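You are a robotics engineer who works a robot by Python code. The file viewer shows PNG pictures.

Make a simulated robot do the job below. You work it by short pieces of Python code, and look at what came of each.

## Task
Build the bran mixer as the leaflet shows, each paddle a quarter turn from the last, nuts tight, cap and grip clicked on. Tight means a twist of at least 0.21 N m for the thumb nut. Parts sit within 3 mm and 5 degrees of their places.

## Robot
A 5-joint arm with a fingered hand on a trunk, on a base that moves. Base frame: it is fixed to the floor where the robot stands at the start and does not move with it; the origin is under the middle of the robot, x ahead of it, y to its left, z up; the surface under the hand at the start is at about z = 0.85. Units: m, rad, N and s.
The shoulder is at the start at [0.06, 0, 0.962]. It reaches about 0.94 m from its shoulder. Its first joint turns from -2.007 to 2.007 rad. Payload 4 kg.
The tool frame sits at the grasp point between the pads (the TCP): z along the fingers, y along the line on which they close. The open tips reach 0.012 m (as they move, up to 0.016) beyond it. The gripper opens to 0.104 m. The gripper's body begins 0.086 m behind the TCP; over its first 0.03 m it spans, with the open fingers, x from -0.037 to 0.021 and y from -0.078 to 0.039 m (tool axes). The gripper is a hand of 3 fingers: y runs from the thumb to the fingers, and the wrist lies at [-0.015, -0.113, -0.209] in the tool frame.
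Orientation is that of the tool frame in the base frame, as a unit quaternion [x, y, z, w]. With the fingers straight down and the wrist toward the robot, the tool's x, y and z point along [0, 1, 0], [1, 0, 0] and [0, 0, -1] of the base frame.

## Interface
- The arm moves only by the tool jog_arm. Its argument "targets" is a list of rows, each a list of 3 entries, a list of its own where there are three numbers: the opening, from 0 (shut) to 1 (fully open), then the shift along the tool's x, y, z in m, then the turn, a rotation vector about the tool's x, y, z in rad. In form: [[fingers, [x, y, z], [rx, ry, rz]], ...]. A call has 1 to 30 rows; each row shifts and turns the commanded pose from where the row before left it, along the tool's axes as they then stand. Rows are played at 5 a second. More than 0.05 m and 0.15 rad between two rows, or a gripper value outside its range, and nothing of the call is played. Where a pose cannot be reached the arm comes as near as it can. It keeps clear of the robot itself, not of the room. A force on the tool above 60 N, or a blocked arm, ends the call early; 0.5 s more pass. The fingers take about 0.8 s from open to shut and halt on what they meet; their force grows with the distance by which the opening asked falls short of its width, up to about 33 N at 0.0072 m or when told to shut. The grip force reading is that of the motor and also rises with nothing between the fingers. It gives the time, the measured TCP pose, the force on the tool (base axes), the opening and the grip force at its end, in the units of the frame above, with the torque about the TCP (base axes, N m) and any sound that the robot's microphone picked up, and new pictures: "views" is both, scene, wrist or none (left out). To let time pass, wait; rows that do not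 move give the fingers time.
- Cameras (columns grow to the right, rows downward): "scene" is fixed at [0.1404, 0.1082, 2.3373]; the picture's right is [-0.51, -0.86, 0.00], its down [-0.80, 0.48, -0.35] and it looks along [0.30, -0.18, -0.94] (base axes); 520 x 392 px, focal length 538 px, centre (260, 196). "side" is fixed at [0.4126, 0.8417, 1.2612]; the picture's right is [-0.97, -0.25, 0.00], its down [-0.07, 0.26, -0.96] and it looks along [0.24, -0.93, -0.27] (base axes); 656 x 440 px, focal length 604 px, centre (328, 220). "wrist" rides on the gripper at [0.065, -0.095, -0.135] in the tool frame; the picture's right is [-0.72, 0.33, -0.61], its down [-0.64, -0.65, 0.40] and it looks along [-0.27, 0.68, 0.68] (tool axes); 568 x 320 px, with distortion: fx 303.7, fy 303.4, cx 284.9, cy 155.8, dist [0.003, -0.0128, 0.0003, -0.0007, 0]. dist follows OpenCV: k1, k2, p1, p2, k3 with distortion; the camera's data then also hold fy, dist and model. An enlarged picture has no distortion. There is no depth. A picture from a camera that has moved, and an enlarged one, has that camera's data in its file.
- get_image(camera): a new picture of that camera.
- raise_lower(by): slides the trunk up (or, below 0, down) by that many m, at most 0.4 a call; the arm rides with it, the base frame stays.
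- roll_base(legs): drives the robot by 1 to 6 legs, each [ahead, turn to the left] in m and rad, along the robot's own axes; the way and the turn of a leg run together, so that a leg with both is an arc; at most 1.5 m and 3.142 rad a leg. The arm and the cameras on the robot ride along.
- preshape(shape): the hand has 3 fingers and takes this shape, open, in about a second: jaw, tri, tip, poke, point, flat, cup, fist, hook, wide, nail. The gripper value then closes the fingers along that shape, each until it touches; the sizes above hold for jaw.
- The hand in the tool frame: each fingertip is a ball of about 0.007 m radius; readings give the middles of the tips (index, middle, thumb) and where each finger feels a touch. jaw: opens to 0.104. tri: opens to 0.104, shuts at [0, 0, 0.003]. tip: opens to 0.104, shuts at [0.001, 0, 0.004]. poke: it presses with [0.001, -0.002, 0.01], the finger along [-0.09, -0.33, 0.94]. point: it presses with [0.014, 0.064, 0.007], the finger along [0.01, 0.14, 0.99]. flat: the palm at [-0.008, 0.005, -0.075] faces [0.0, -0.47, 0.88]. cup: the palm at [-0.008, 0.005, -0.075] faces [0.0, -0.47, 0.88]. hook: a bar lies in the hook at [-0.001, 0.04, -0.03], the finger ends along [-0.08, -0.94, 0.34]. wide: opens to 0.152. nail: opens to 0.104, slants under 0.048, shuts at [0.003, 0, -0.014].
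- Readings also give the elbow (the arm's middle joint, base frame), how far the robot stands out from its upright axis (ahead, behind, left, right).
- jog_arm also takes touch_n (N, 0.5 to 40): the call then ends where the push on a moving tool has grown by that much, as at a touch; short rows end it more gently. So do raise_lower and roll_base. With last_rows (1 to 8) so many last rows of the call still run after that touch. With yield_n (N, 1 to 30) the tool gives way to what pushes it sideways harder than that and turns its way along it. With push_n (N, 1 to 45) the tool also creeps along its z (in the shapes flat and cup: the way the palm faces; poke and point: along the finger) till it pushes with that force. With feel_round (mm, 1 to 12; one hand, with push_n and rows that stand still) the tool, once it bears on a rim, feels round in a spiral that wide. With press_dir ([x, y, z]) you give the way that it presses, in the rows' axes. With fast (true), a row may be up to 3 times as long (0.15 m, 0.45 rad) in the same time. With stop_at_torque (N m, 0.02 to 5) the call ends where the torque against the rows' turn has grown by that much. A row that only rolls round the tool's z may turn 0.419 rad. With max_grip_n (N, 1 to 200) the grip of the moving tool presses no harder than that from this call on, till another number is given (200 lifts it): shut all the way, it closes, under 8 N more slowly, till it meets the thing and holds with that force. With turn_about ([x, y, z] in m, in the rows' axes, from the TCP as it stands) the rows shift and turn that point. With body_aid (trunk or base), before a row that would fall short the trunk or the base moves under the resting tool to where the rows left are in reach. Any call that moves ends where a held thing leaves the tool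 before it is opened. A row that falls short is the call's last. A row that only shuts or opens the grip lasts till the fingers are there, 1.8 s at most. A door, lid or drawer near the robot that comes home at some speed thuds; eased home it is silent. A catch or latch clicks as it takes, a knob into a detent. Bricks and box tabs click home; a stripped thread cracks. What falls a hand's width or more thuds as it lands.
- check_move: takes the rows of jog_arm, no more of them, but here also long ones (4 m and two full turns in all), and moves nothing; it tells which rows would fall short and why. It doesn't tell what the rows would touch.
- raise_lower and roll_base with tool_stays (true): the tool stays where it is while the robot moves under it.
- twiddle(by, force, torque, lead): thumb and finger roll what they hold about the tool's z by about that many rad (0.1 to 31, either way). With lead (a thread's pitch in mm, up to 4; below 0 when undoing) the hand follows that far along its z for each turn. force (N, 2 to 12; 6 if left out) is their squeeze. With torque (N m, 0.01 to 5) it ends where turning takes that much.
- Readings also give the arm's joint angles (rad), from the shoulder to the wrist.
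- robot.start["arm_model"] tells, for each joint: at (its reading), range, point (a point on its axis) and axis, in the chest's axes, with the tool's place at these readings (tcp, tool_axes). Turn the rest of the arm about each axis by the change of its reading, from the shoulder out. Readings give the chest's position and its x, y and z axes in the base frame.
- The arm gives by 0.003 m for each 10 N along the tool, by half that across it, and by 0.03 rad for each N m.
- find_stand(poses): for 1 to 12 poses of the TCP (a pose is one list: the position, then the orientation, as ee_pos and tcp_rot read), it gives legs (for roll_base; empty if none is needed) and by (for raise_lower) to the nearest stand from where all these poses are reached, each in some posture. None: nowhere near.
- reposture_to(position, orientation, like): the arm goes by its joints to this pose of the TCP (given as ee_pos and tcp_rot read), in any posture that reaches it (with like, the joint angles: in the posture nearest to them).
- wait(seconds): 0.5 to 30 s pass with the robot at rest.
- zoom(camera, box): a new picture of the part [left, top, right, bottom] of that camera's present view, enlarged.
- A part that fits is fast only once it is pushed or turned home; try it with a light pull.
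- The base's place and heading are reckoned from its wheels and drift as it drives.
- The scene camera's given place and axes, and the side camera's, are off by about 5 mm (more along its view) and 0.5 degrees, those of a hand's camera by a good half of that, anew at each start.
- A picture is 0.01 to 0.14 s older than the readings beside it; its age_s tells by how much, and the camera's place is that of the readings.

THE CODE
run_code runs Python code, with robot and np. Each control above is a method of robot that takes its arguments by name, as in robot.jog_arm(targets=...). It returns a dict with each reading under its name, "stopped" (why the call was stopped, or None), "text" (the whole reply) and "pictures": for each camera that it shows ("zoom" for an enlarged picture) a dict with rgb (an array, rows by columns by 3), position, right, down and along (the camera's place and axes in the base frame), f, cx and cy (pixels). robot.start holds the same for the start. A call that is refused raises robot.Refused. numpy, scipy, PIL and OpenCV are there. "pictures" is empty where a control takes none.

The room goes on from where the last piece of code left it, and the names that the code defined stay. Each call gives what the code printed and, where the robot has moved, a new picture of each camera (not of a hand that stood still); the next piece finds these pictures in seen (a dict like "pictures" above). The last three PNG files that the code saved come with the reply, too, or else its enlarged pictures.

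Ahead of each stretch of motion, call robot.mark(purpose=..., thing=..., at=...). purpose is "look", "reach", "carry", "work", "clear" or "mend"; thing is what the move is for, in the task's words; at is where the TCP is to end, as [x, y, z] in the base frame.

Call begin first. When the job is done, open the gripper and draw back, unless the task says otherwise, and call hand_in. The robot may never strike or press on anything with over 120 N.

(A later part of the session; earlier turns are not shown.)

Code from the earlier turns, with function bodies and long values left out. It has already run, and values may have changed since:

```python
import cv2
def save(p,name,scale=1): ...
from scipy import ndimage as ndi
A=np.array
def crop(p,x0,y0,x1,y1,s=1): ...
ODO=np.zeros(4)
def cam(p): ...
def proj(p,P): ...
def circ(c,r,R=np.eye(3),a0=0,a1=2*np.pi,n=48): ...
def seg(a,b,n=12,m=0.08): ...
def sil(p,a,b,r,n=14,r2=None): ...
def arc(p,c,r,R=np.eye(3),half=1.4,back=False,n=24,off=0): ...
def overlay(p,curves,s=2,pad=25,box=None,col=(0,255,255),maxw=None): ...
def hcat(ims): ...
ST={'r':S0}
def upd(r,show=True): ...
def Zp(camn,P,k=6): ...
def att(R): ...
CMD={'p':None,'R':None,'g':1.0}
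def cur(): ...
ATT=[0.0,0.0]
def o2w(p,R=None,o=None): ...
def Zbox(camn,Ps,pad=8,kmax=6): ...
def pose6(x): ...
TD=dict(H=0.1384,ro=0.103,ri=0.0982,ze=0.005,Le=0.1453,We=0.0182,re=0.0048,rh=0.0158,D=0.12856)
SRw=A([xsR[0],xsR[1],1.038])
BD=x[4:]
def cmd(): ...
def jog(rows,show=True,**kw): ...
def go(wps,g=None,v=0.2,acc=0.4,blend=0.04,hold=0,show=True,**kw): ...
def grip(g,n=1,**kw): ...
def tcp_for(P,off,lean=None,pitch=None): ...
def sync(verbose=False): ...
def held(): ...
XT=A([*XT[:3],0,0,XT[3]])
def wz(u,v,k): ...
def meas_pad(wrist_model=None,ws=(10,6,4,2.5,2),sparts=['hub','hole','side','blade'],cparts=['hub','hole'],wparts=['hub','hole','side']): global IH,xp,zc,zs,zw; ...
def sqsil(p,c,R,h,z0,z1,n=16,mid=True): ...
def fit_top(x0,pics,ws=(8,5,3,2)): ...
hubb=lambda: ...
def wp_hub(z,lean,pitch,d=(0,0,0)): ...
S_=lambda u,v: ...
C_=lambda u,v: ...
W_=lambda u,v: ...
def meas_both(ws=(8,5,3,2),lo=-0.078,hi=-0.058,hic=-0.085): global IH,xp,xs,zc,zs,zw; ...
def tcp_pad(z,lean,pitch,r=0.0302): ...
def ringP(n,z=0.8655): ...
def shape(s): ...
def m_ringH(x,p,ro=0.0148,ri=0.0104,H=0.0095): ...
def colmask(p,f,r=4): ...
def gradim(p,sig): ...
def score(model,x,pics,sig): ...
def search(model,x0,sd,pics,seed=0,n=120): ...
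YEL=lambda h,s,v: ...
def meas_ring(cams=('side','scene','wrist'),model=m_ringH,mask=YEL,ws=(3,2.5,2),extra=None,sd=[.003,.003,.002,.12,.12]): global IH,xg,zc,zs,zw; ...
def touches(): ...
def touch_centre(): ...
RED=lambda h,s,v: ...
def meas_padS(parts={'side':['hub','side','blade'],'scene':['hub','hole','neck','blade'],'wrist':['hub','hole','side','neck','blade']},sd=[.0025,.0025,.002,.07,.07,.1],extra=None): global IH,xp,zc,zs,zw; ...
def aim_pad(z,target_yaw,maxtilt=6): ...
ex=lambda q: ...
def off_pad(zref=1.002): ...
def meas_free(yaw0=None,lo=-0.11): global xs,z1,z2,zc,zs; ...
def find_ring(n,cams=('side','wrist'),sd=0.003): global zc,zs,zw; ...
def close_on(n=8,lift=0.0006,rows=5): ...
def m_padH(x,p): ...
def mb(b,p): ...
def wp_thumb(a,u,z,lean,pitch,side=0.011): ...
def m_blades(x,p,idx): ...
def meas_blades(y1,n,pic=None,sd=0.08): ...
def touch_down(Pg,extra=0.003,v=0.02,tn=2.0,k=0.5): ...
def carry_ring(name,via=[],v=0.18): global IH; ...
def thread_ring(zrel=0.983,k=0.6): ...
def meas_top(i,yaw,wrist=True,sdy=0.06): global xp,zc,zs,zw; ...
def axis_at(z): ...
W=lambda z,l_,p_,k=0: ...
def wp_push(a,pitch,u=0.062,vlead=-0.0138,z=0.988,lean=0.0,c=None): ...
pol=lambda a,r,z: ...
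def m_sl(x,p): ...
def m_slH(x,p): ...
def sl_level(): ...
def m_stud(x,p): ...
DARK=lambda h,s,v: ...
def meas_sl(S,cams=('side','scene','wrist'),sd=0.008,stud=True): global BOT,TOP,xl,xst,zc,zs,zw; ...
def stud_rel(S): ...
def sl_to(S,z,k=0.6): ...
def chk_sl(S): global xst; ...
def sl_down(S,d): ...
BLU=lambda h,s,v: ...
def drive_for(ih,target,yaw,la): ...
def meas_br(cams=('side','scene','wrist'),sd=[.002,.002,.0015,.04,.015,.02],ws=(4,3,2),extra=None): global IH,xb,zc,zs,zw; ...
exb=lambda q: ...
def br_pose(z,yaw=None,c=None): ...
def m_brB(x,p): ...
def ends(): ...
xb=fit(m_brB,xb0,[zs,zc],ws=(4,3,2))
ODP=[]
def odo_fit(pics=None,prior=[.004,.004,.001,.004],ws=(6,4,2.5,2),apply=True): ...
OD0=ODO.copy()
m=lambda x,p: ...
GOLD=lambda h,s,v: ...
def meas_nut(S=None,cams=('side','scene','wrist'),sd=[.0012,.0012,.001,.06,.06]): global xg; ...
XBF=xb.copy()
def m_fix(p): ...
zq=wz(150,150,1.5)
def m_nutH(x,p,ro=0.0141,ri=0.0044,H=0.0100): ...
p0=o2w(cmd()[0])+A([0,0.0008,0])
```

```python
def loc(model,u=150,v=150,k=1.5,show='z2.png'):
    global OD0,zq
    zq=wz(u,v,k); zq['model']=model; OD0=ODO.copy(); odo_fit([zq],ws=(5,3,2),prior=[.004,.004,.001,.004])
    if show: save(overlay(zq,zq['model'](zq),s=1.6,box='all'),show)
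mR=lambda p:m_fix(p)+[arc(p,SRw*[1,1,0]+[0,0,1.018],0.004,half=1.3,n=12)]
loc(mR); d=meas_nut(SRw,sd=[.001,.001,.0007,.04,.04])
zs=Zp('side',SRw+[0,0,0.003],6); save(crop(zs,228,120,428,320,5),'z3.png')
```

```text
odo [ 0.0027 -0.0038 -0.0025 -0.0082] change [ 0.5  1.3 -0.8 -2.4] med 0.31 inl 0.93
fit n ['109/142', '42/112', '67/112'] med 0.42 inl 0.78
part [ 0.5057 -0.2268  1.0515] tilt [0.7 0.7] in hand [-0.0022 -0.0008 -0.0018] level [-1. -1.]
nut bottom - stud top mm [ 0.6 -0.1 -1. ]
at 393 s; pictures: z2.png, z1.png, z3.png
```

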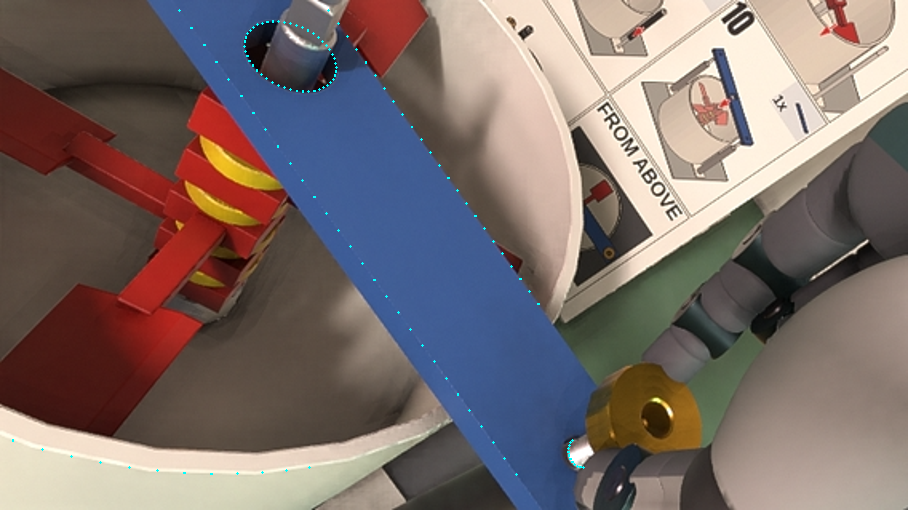

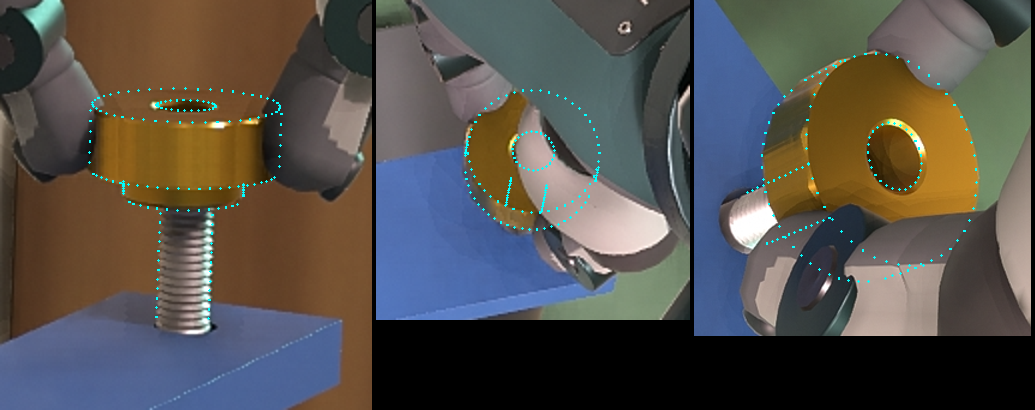

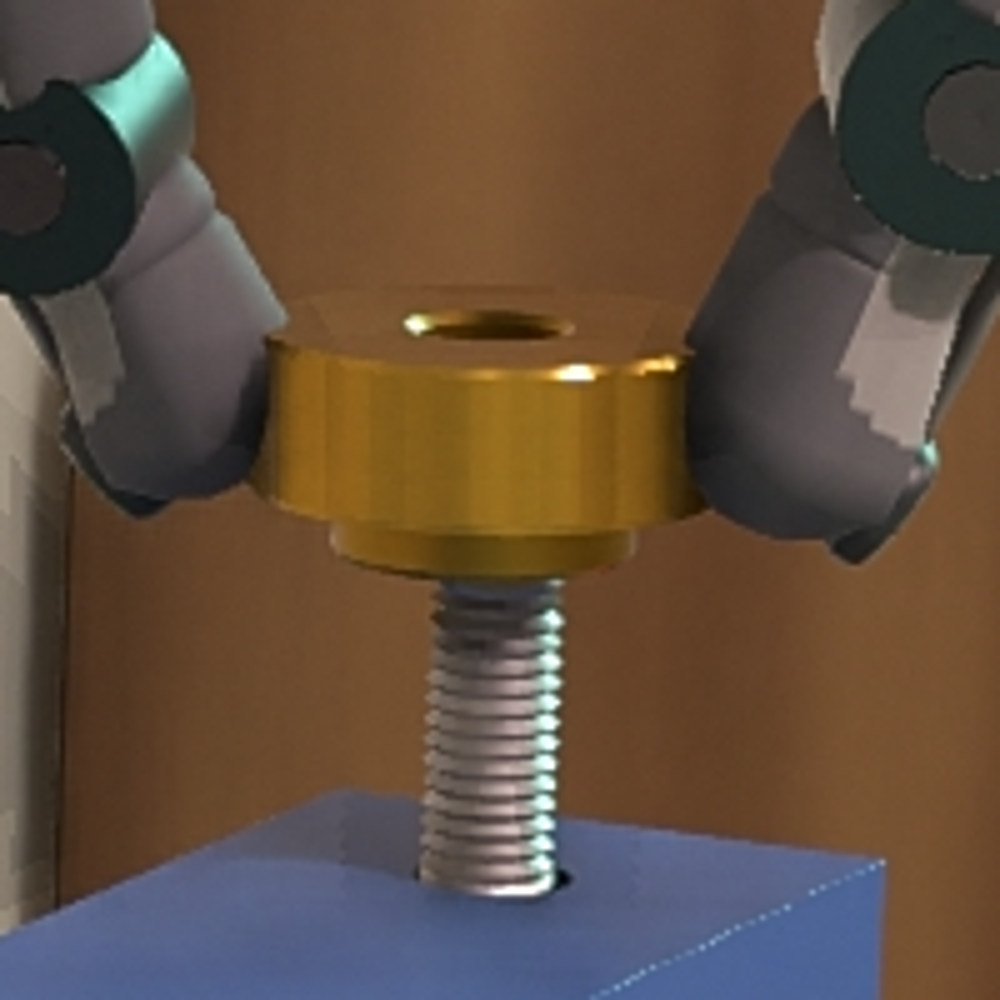

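```python
robot.mark(purpose='work',thing='thumb nut 1',at=[float(SRw[0]),float(SRw[1]),1.031])
R=cmd()[1]; dl=[float(a) for a in R.T@A([-0.0008,0,0])]
r=jog([[0,dl,[0,0,0]]]+[[0,[0,0,0],[0,0,0]]]*5,push_n=2.5)
loc(mR,show=None); d=meas_nut(SRw,sd=[.001,.001,.0007,.04,.04])
zs=Zp('side',SRw+[0,0,0.003],6); save(crop(zs,228,120,428,320,5),'z3.png')
```

```text
t 394.4 stop None | pw [ 0.5064 -0.2246  1.0436] F [0.3, -0.2, -0.1] M [-0.01, 0.04, 0.0] gap 0.0215 gf 9.5
    mean force: [-0.09, -0.06, -0.7] | fingertips: [[-0.0005, 0.0183, 0.004], [-0.0091, -0.0021, -0.0592], [-0.0005, -0.0189, 0.0029]] | touch: [[-0.0006, 0.0133, 0.0037], -, [0.0005, -0.0126, 0.003]] | joints allow a turn about the tool's z of: [0.0, 0.0]
    rows 6 meas-cmd mm [-0.6 -0.5 -0.6] att [-0.   -0.24 -0.24]
odo [ 0.0012 -0.006  -0.0024 -0.0084] change [-1.5 -2.2  0.  -0.2] med 0.34 inl 0.94
fit n ['113/142', '38/112', '69/112'] med 0.41 inl 0.79
part [ 0.5048 -0.2268  1.0454] tilt [0.7 0.7] in hand [-0.     -0.0002 -0.0018] level [-1.  -0.9]
nut bottom - stud top mm [-0.3 -0.1 -7.1]
at 394 s; pictures: scene, wrist, side, z1.png, z3.png
```

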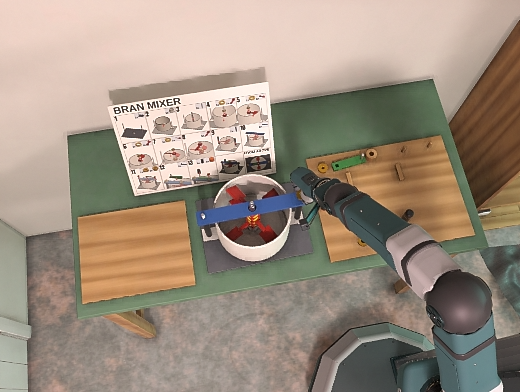

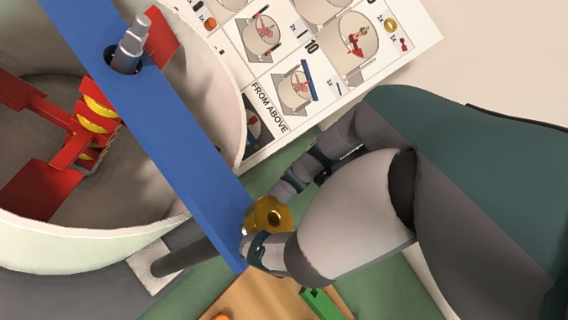

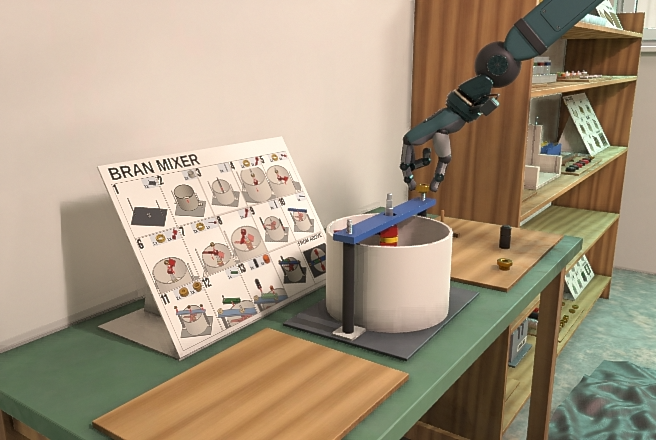

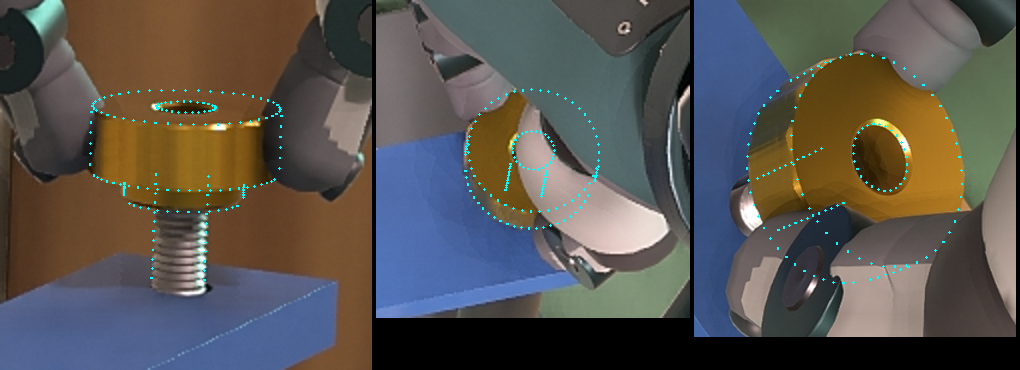

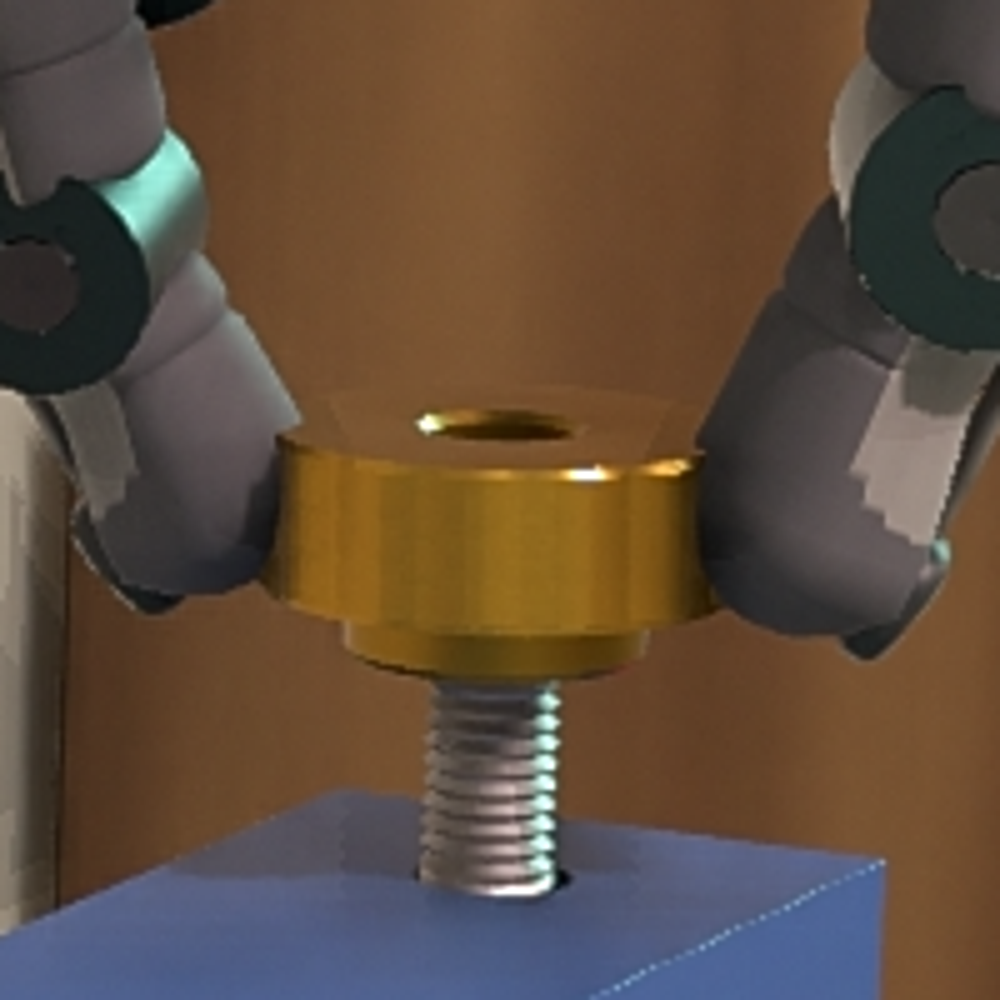

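```python
p0=o2w(cmd()[0]); e=att(cmd()[1]); ATT[:]=e[1:]
r=go([p0-[0,0,0.014]],v=0.008,touch_n=2.5)
loc(mR,show=None); d=meas_nut(SRw,sd=[.001,.001,.0007,.04,.04])
zs=Zp('side',SRw+[0,0,0.003],6); save(crop(zs,228,120,428,320,5),'z3.png')
```

```text
t 396.6 stop stopped in row 8: the force on the tool changed by as much as was asked; the commanded pose now lies on the row's line, as far along as the tool got | pw [ 0.505  -0.2271  1.0349] F [-1.0, 0.6, 0.6] M [0.01, 0.03, -0.03] gap 0.0215 gf 10.4
    fingertips: [[-0.0005, 0.0183, 0.004], [-0.0091, -0.0021, -0.0592], [-0.0001, -0.019, 0.0028]] | touch: [[0.0008, 0.0134, 0.004], -, [0.0006, -0.0133, 0.0027]] | joints allow a turn about the tool's z of: [0.0, 0.0] | stopped in row 8: the force on the tool changed by as much as was asked; the commanded pose now lies on the row's line, as far along as the tool got
    rows 9 meas-cmd mm [-0.3 -0.6  0. ] att [-0.08 -0.16 -0.49]
odo [ 0.001  -0.0056 -0.002  -0.0105] change [-0.2  0.3  0.4 -2.1] med 0.18 inl 0.89
fit n ['103/142', '42/112', '65/112'] med 0.48 inl 0.76
part [ 0.5048 -0.2264  1.0371] tilt [-0.1 -0.1] in hand [ 0.0003  0.0001 -0.0017] level [-0.  -0.4]
nut bottom - stud top mm [ -0.2   0.1 -15.4]
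at 397 s; pictures: scene, wrist, side, z1.png, z3.png
```

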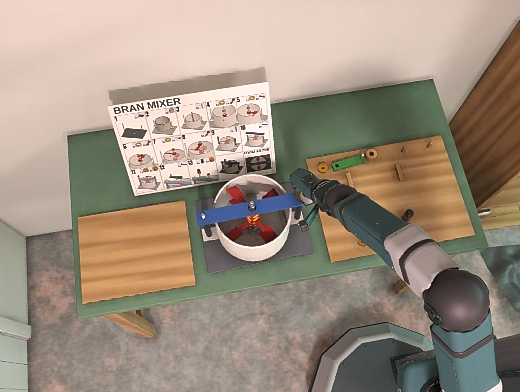

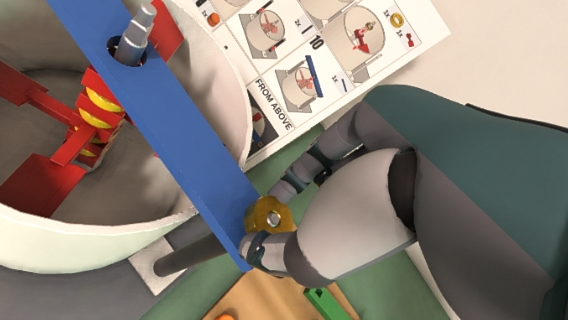

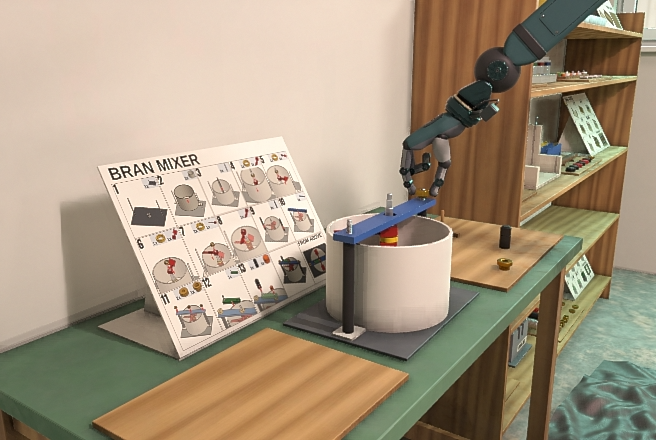

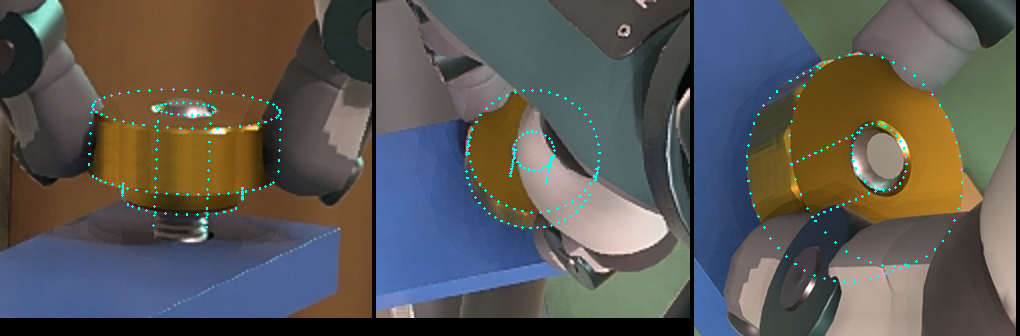

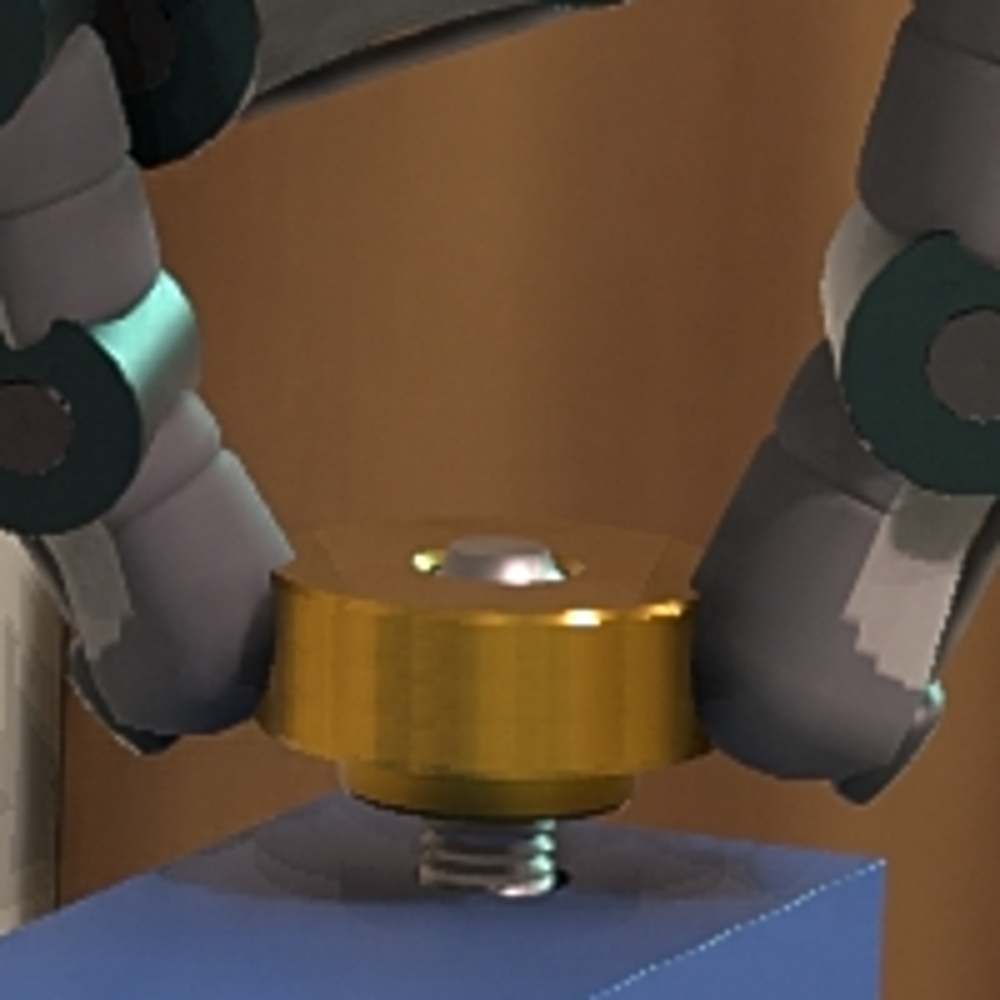

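```python
def tw(by,**kw):
    r=robot.twiddle(by=by,**kw); upd(r); CMD['ok']=False; CMD['g']=float(np.clip(r['finger_gap']/0.104,0,1)); sync(); return r
r=tw(9.4,lead=1.25,force=6,torque=0.15)
loc(mR,show=None); d=meas_nut(SRw,sd=[.001,.001,.001,.03,.03])
zs=Zp('side',SRw+[0,0,0.003],6); save(crop(zs,228,120,428,320,5),'z3.png')
```

```text
t 426.8 stop None | pw [ 0.5047 -0.226   1.0339] F [-1.1, 0.0, 0.1] M [0.01, 0.01, 0.01] gap 0.0295 gf 0.0
    fingertips: [[0.0036, 0.0206, 0.0042], [-0.009, -0.0028, -0.0521], [-0.003, -0.0215, 0.0028]] | fingers rolled: 9.355 | strokes: 15
odo [ 0.0011 -0.0054 -0.0011 -0.0101] change [0.1 0.2 0.9 0.4] med 0.16 inl 0.94
fit n ['121/142', '44/112', '78/112'] med 0.48 inl 0.75
part [ 0.5049 -0.2262  1.0349] tilt [-0.1  0.2] in hand [-0.0005  0.0001 -0.0001] level [-0.2 -0.6]
nut bottom - stud top mm [ -0.1   0.3 -17.6]
at 427 s; pictures: scene, wrist, side, z1.png, z3.png
```

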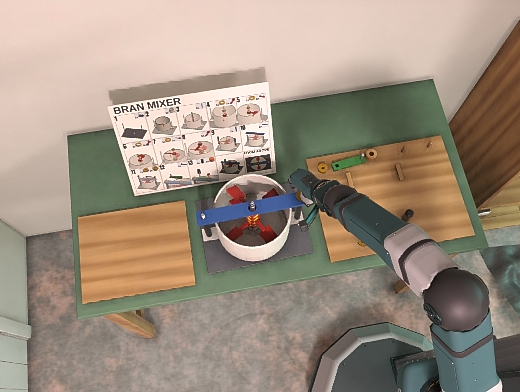

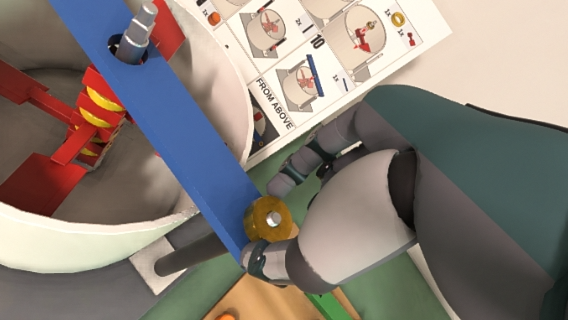

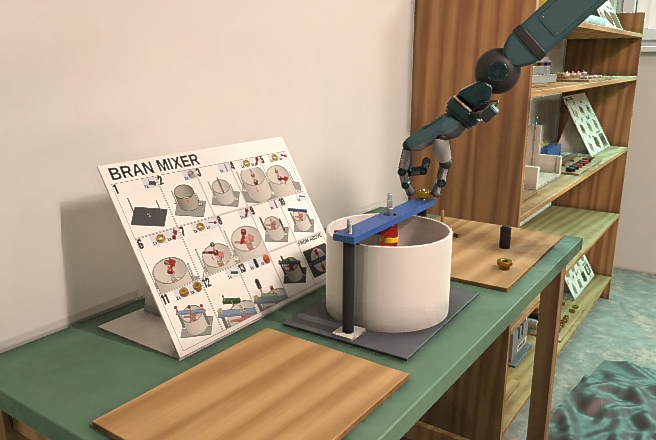

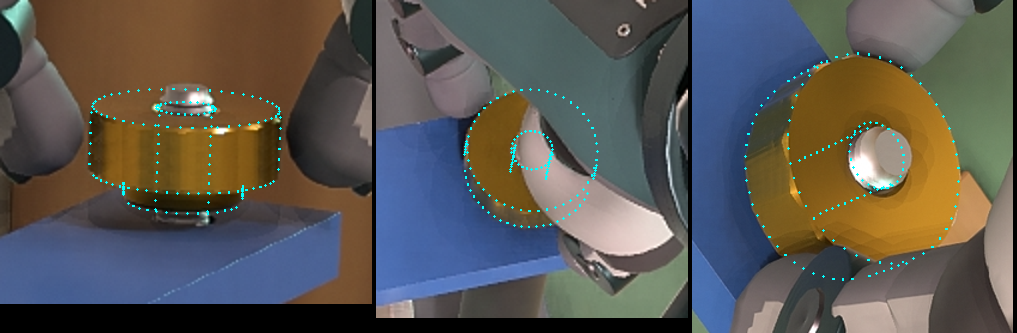

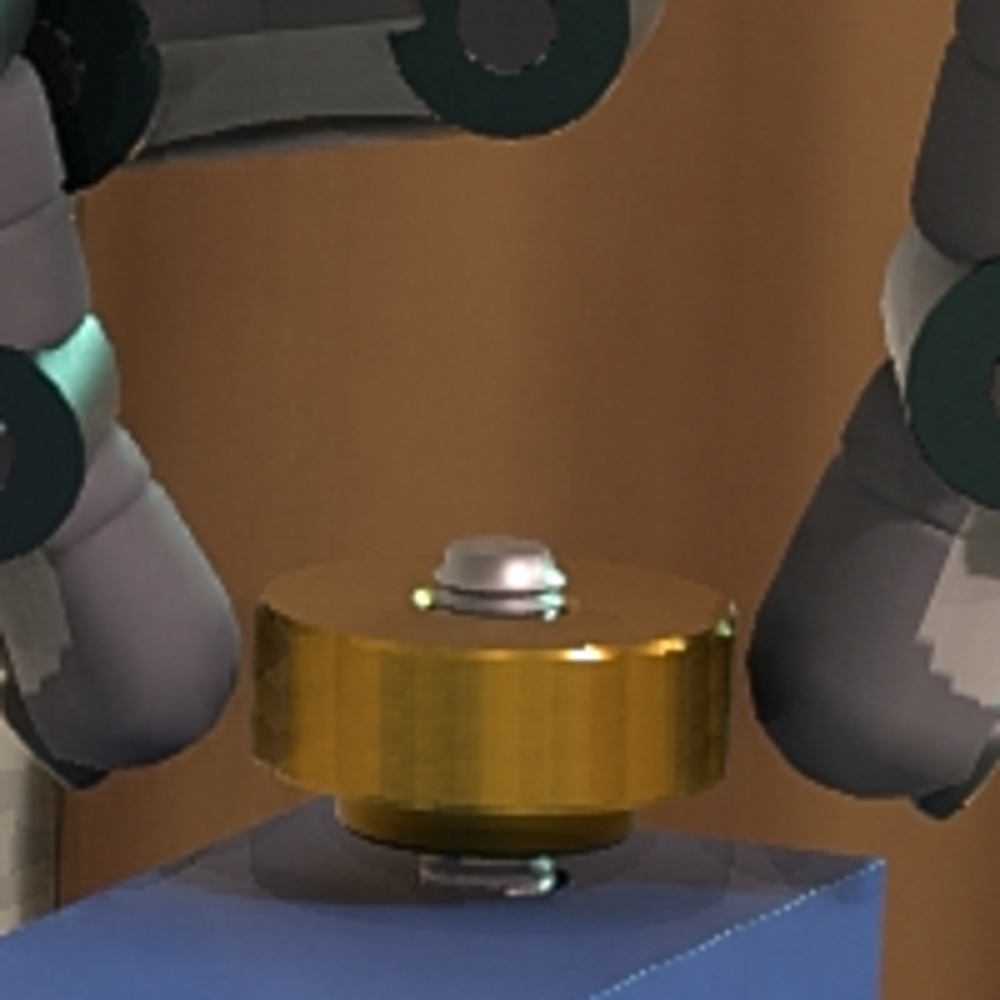

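```python
r=tw(16,lead=1.5,force=8,torque=0.28); print(r['text'])
loc(mR,show=None); d=meas_nut(SRw,sd=[.001,.001,.001,.03,.03])
zs=Zp('side',SRw+[0,0,0.003],6); save(crop(zs,228,120,428,320,5),'z3.png')
```

```text
t 468.8 stop the wrist has no room to roll | pw [ 0.5047 -0.2252  1.0321] F [0.3, 0.8, -0.2] M [-0.01, -0.01, -0.01] gap 0.0224 gf 9.8
    mean force: [0.71, 1.22, 0.29] | fingertips: [[0.0008, 0.0176, 0.0038], [-0.0083, -0.0028, -0.0591], [0.0016, -0.0188, 0.0028]] | touch: [[-0.0012, 0.014, 0.0043], -, [-0.0004, -0.0145, 0.0027]] | fingers rolled: 11.868 | strokes: 17 | stopped: the wrist has no room to roll
t: 468.8
ee_pos: [0.5038, -0.2197, 1.0329]
tcp_rot: [0.708, 0.707, 0.002, 0.004]
ft_force: [0.3, 0.8, -0.2]
mean force: [0.71, 1.22, 0.29]
moment: [-0.01, -0.01, -0.01]
finger_gap: 0.0224
finger_force: 9.8
shape: tip
fingertips: [[0.0008, 0.0176, 0.0038], [-0.0083, -0.0028, -0.0591], [0.0016, -0.0188, 0.0028]]
touch: [[-0.0012, 0.014, 0.0043], -, [-0.0004, -0.0145, 0.0027]]
joint angles: [1.227, 0.496, 0.0, 1.848, 0.0, 0.147, -0.005]
elbow: [0.11, -0.2295, 1.461]
trunk travel left (down, up): [-0.694, 0.296]
robot x, y, heading: [-0.1026, -0.287, 1.224]
stands out: [0.313, 0.286, 0.326, 0.596]
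chest position: [-0.1053, -0.2874, 1.1812]
chest axes: [[0.3425, 0.9395, -0.0001], [-0.9395, 0.3425, 0.0], [0.0001, 0.0001, 1.0]]
fingers rolled: 11.868
strokes: 17
stopped: the wrist has no room to roll
odo [ 0.0008 -0.005  -0.0017 -0.0076] change [-0.3  0.4 -0.6  2.5] med 0.18 inl 0.88
fit n ['97/142', '41/112', '61/112'] med 0.56 inl 0.73
part [ 0.5048 -0.2262  1.0319] tilt [-0.1 -0.1] in hand [-0.0014  0.0004 -0.0004] level [-0.1 -0.3]
nut bottom - stud top mm [ -0.1   0.3 -20.6]
at 469 s; pictures: scene, wrist, side, z1.png, z3.png
```

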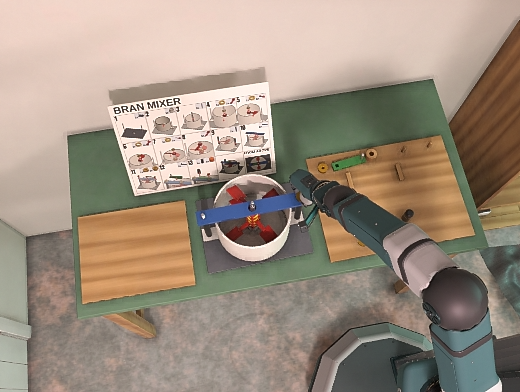

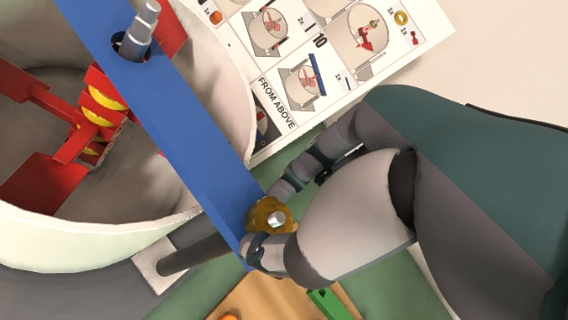

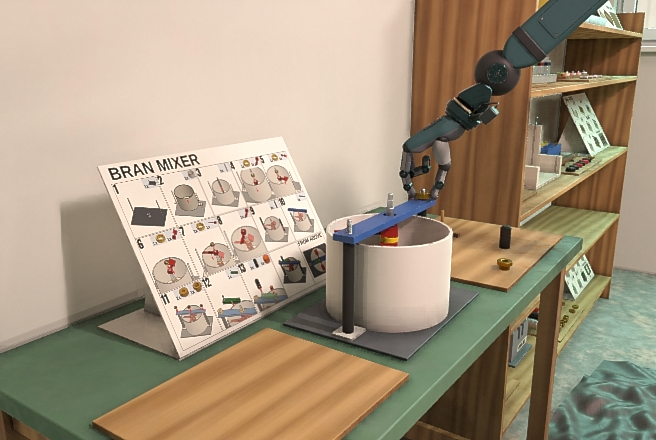

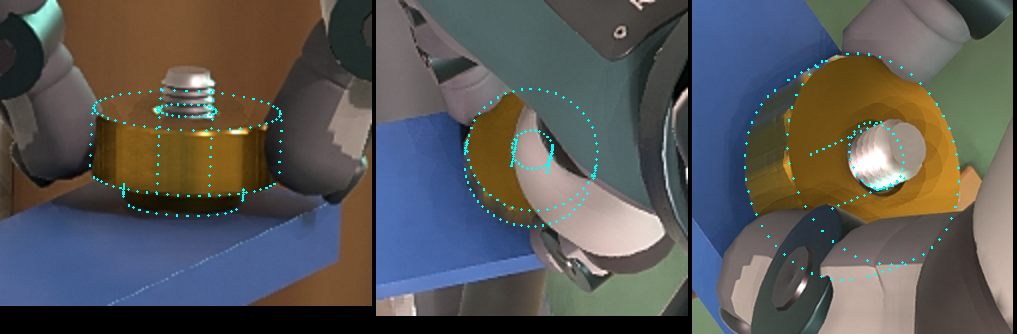

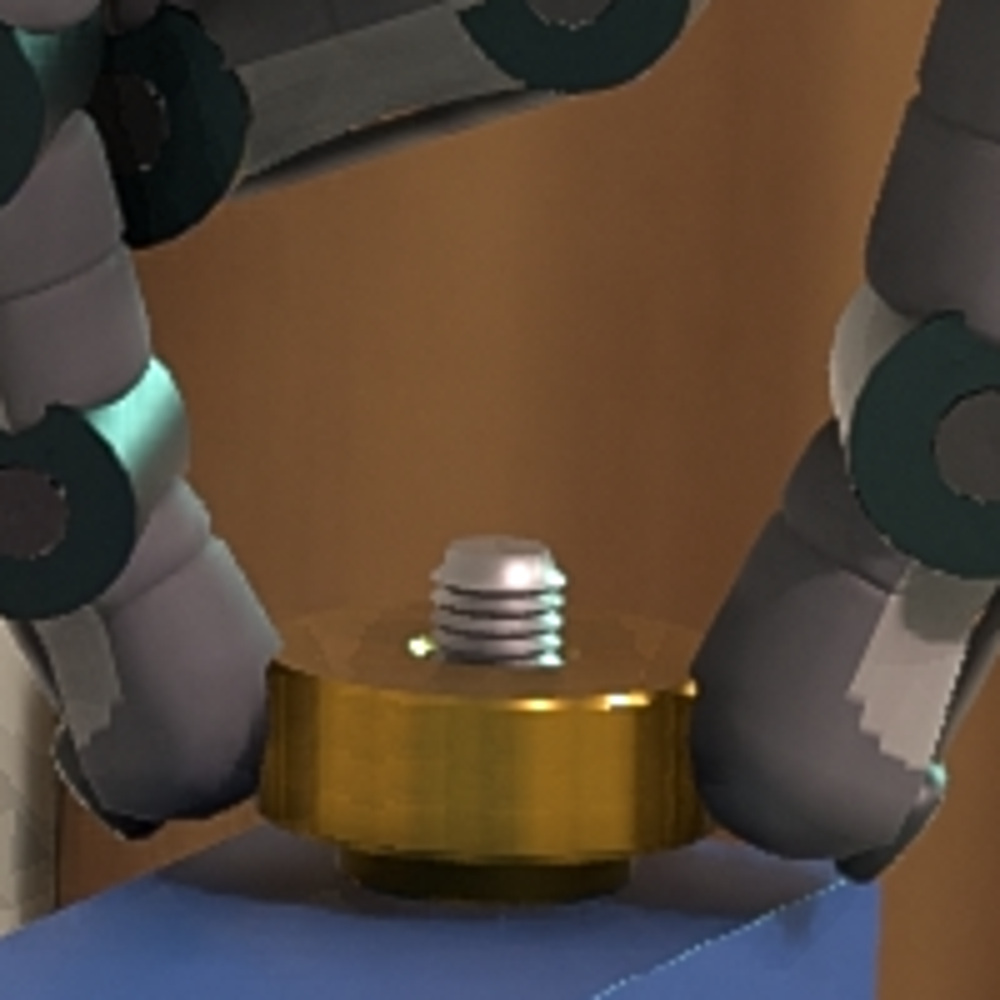

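```python
def Mz(n=3):
    o=[ST['r']['moment']]
    for i in range(n): o.append(upd(robot.wait(seconds=0.5),False)['moment'])
    return np.mean(o,0)
OFFP=A([0.0,-0.0005,0.0035]); p,R=o2w(*cmd()); CN=p+R@OFFP; e=att(cmd()[1]); print(CN,np.degrees(e))
def lean_to(l,v=0.02,**kw):
    l0=att(cmd()[1])[1]; ls=np.linspace(l0,np.radians(l),max(2,int(abs(l-np.degrees(l0))/2)+1))[1:]
    return go([dict(p=tcp_for(CN,OFFP,a,0),lean=a,pitch=0) for a in ls],v=v,blend=0.0005,hold=1,**kw)
grip(0,3,max_grip_n=200); print(Mz(2))
lean_to(6); print(Mz(2))
```

```text
[ 0.505  -0.2247  1.0275] [-0.1418 -0.1795 -0.29  ]
t 469.6 stop None | pw [ 0.5029 -0.2222  1.0308] F [0.1, 6.0, -0.6] M [0.01, -0.05, 0.04] gap 0.02 gf 32.3
    mean force: [-0.41, 3.19, 0.18] | fingertips: [[0.0009, 0.0161, 0.0021], [-0.008, -0.0025, -0.0579], [0.0024, -0.016, 0.0022]] | touch: [[0.0004, 0.0126, 0.0029], -, [-0.0006, -0.0116, 0.0015]] | joints allow a turn about the tool's z of: [0.0, 0.0]
    rows 3 meas-cmd mm [-2.6  2.5 -0.2] att [-0.   -0.16 -0.49]
[ 0.0133 -0.0433  0.0467]
t 472.5 stop None | pw [ 0.505  -0.2221  1.0304] F [0.9, 9.9, -0.7] M [0.04, -0.02, 0.11] gap 0.0192 gf 33.7
    fingertips: [[0.0015, 0.0156, 0.0027], [-0.0081, -0.0018, -0.0596], [0.0002, -0.0159, 0.0012]] | touch: [[-0.0002, 0.0132, 0.0024], -, [-0.0007, -0.0123, 0.0028]] | joints allow a turn about the tool's z of: [0.0, 0.0]
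    rows 9 meas-cmd mm [-0.4  3.1 -0.6] att [-8.78  5.93  0.05]
[ 0.0233 -0.0167  0.1233]
at 474 s; pictures: scene, wrist, side
```

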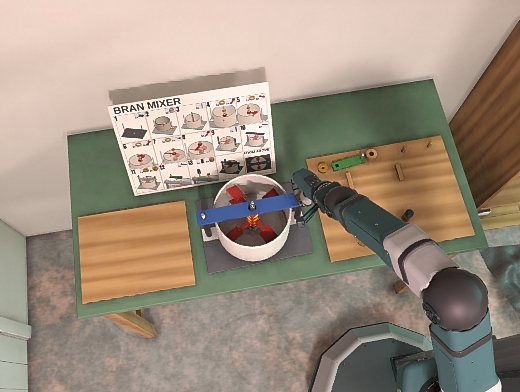

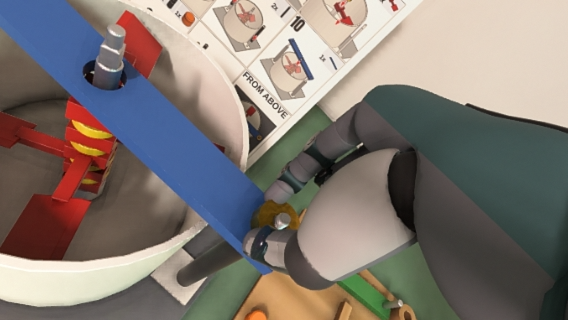

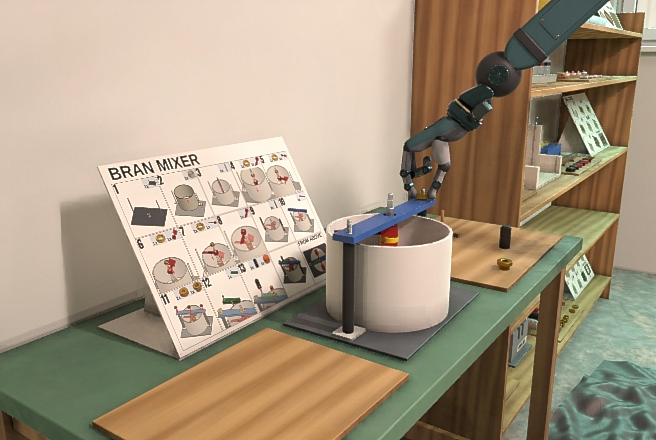

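```python
CN=CN+A([-0.0002,-0.003,0])
lean_to(12); print(Mz(2),ST['r']['mean force'])
zs=Zp('side',SRw+[0,0,0.003],6); zw=Zbox('wrist',A([SRw+[0,0,.01],SRw-[0,0,.025]]),45); save(hcat([crop(zs,228,120,428,320,3)['rgb'],crop(zw,0,0,568,320,1.8)['rgb']]),'z3.png')
```

```text
t 475.5 stop None | pw [ 0.5066 -0.2244  1.0294] F [4.3, 12.3, -0.1] M [-0.05, -0.06, 0.06] gap 0.0188 gf 32.5
    fingertips: [[0.002, 0.014, 0.0025], [-0.0081, -0.0018, -0.0596], [0.005, -0.0161, 0.0019]] | touch: [[0.0005, 0.0124, 0.0026], -, [0.0038, -0.0118, 0.0019]] | joints allow a turn about the tool's z of: [0.0, 0.0]
    rows 8 meas-cmd mm [ 1.5  4.1 -1.5] att [-16.8   11.87  -0.38]
[-0.0467 -0.0767  0.0733] [4.05, 13.14, 0.0]
at 477 s; pictures: scene, wrist, side, z3.png
```

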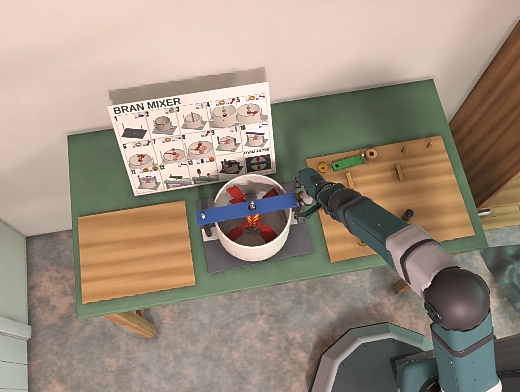

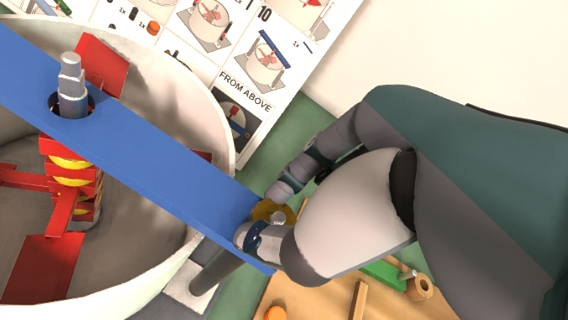

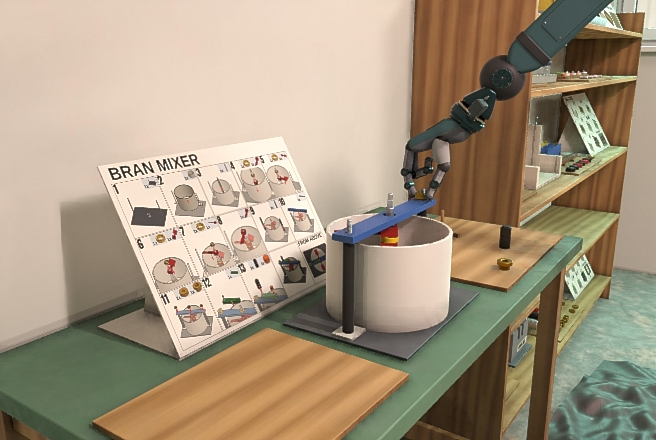

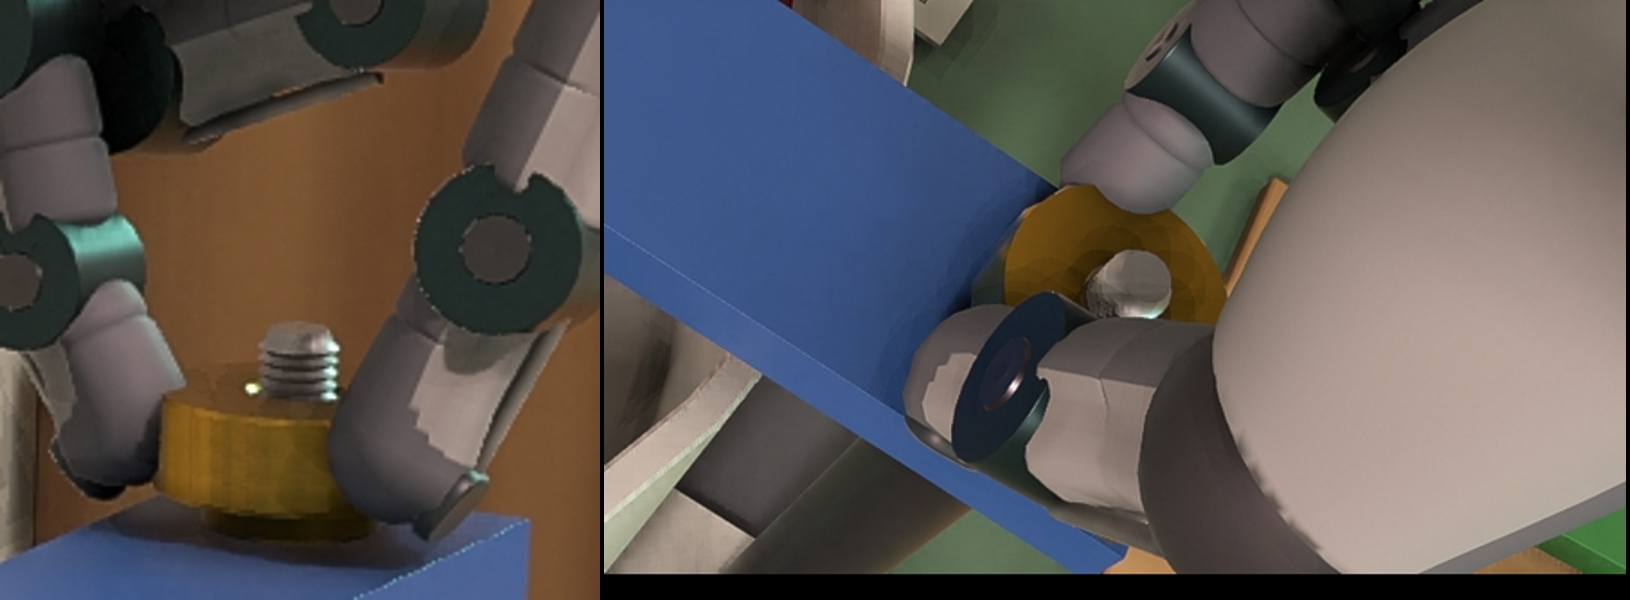

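```python
def nut_yaw(S,ztop,show='z3.png'):
    "facet phase of the 16-sided head, from the side camera (deg, mod 22.5)"
    q=Zp('side',A([S[0],S[1],ztop-0.005]),6); g=ndi.gaussian_filter(q['rgb'].astype(float),(0.7,0.7,0)); t=cam(q)[1]; a0=np.arctan2(t[1]-S[1],t[0]-S[0])
    an=a0+np.radians(np.arange(-40,40.1,0.5)); prof=[]
    for z in np.linspace(ztop-0.008,ztop-0.002,13):
        U=proj(q,np.c_[S[0]+0.014*np.cos(an),S[1]+0.014*np.sin(an),np.full(len(an),z)])
        prof.append(np.stack([ndi.map_coordinates(g[...,i],[U[:,1]-.5,U[:,0]-.5],order=1) for i in range(3)],-1))
    prof=A(prof); pm=prof.mean(0); gr=np.linalg.norm(np.gradient(pm,axis=0),axis=1)
    c=(np.minimum(gr,np.percentile(gr,92))*np.exp(16j*an)*np.hanning(len(an))).sum(); ph=np.degrees(np.angle(c))/16%22.5
    print('facet phase',ph.round(1),'strength',(abs(c)/ (gr*np.hanning(len(an))).sum()).round(2))
    return ph,cv2.resize(np.clip(prof[::-1],0,255).astype(np.uint8),None,fx=5,fy=6,interpolation=cv2.INTER_LINEAR)
STR=[]
ph,im=nut_yaw(SRw,1.0319); STR.append(im)
robot.mark(purpose='mend',thing='thumb nut 1',at=[float(SRw[0]),float(SRw[1]),1.031])
grip(0.37,2)
OFFP=A([0.0003,-0.0003,0.0035]); CN=A([0.5048,-0.2264,1.0275])
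lean_to(0,v=0.05)
loc(mR,show=None); d=meas_nut(SRw,sd=[.001,.001,.001,.02,.02]); p,R=o2w(*cur()); print('nut in tool',R.T@(A([*SRw[:2],1.027])-p))
ph,im=nut_yaw(SRw,1.0319); STR.append(im); save(np.concatenate(STR,0),'z3.png')
```

```text
facet phase 21.0 strength 0.13
t 478.6 stop None | pw [ 0.5066 -0.2256  1.03  ] F [0.0, 0.1, -0.3] M [0.05, -0.04, 0.01] gap 0.0407 gf 0.0
    mean force: [0.75, 2.66, -0.4] | fingertips: [[-0.0008, 0.0271, 0.0033], [-0.0091, -0.0039, -0.0478], [0.0, -0.028, 0.0035]] | joints allow a turn about the tool's z of: [0.0, 0.0]
    rows 2 meas-cmd mm [ 1.5  2.9 -0.9] att [-17.09  11.98  -0.01]
t 480.1 stop None | pw [ 0.5059 -0.2282  1.0313] F [0.6, 0.4, -0.1] M [0.02, 0.0, -0.01] gap 0.0407 gf 0.0
    fingertips: [[-0.0008, 0.0271, 0.0033], [-0.0093, -0.0039, -0.0471], [0.0, -0.028, 0.0035]] | joints allow a turn about the tool's z of: [0.0, 0.0]
    rows 7 meas-cmd mm [ 0.8 -1.5  0.3] att [-0.65 -0.08  0.24]
odo [ 0.0018 -0.0047 -0.0017 -0.0019] change [1.  0.2 0.  5.8] med 0.15 inl 0.86
fit n ['118/142', '50/112', '92/112'] med 0.32 inl 0.71
part [ 0.5049 -0.226   1.0321] tilt [0.1 0. ] in hand [ 0.0019 -0.0021 -0.0007] level [-0.2  0.2]
nut bottom - stud top mm [ -0.1   0.6 -20.4]
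nut in tool [ 0.0014 -0.002   0.0044]
facet phase 18.2 strength 0.27
at 480 s; pictures: scene, wrist, side, z1.png, z3.png
```

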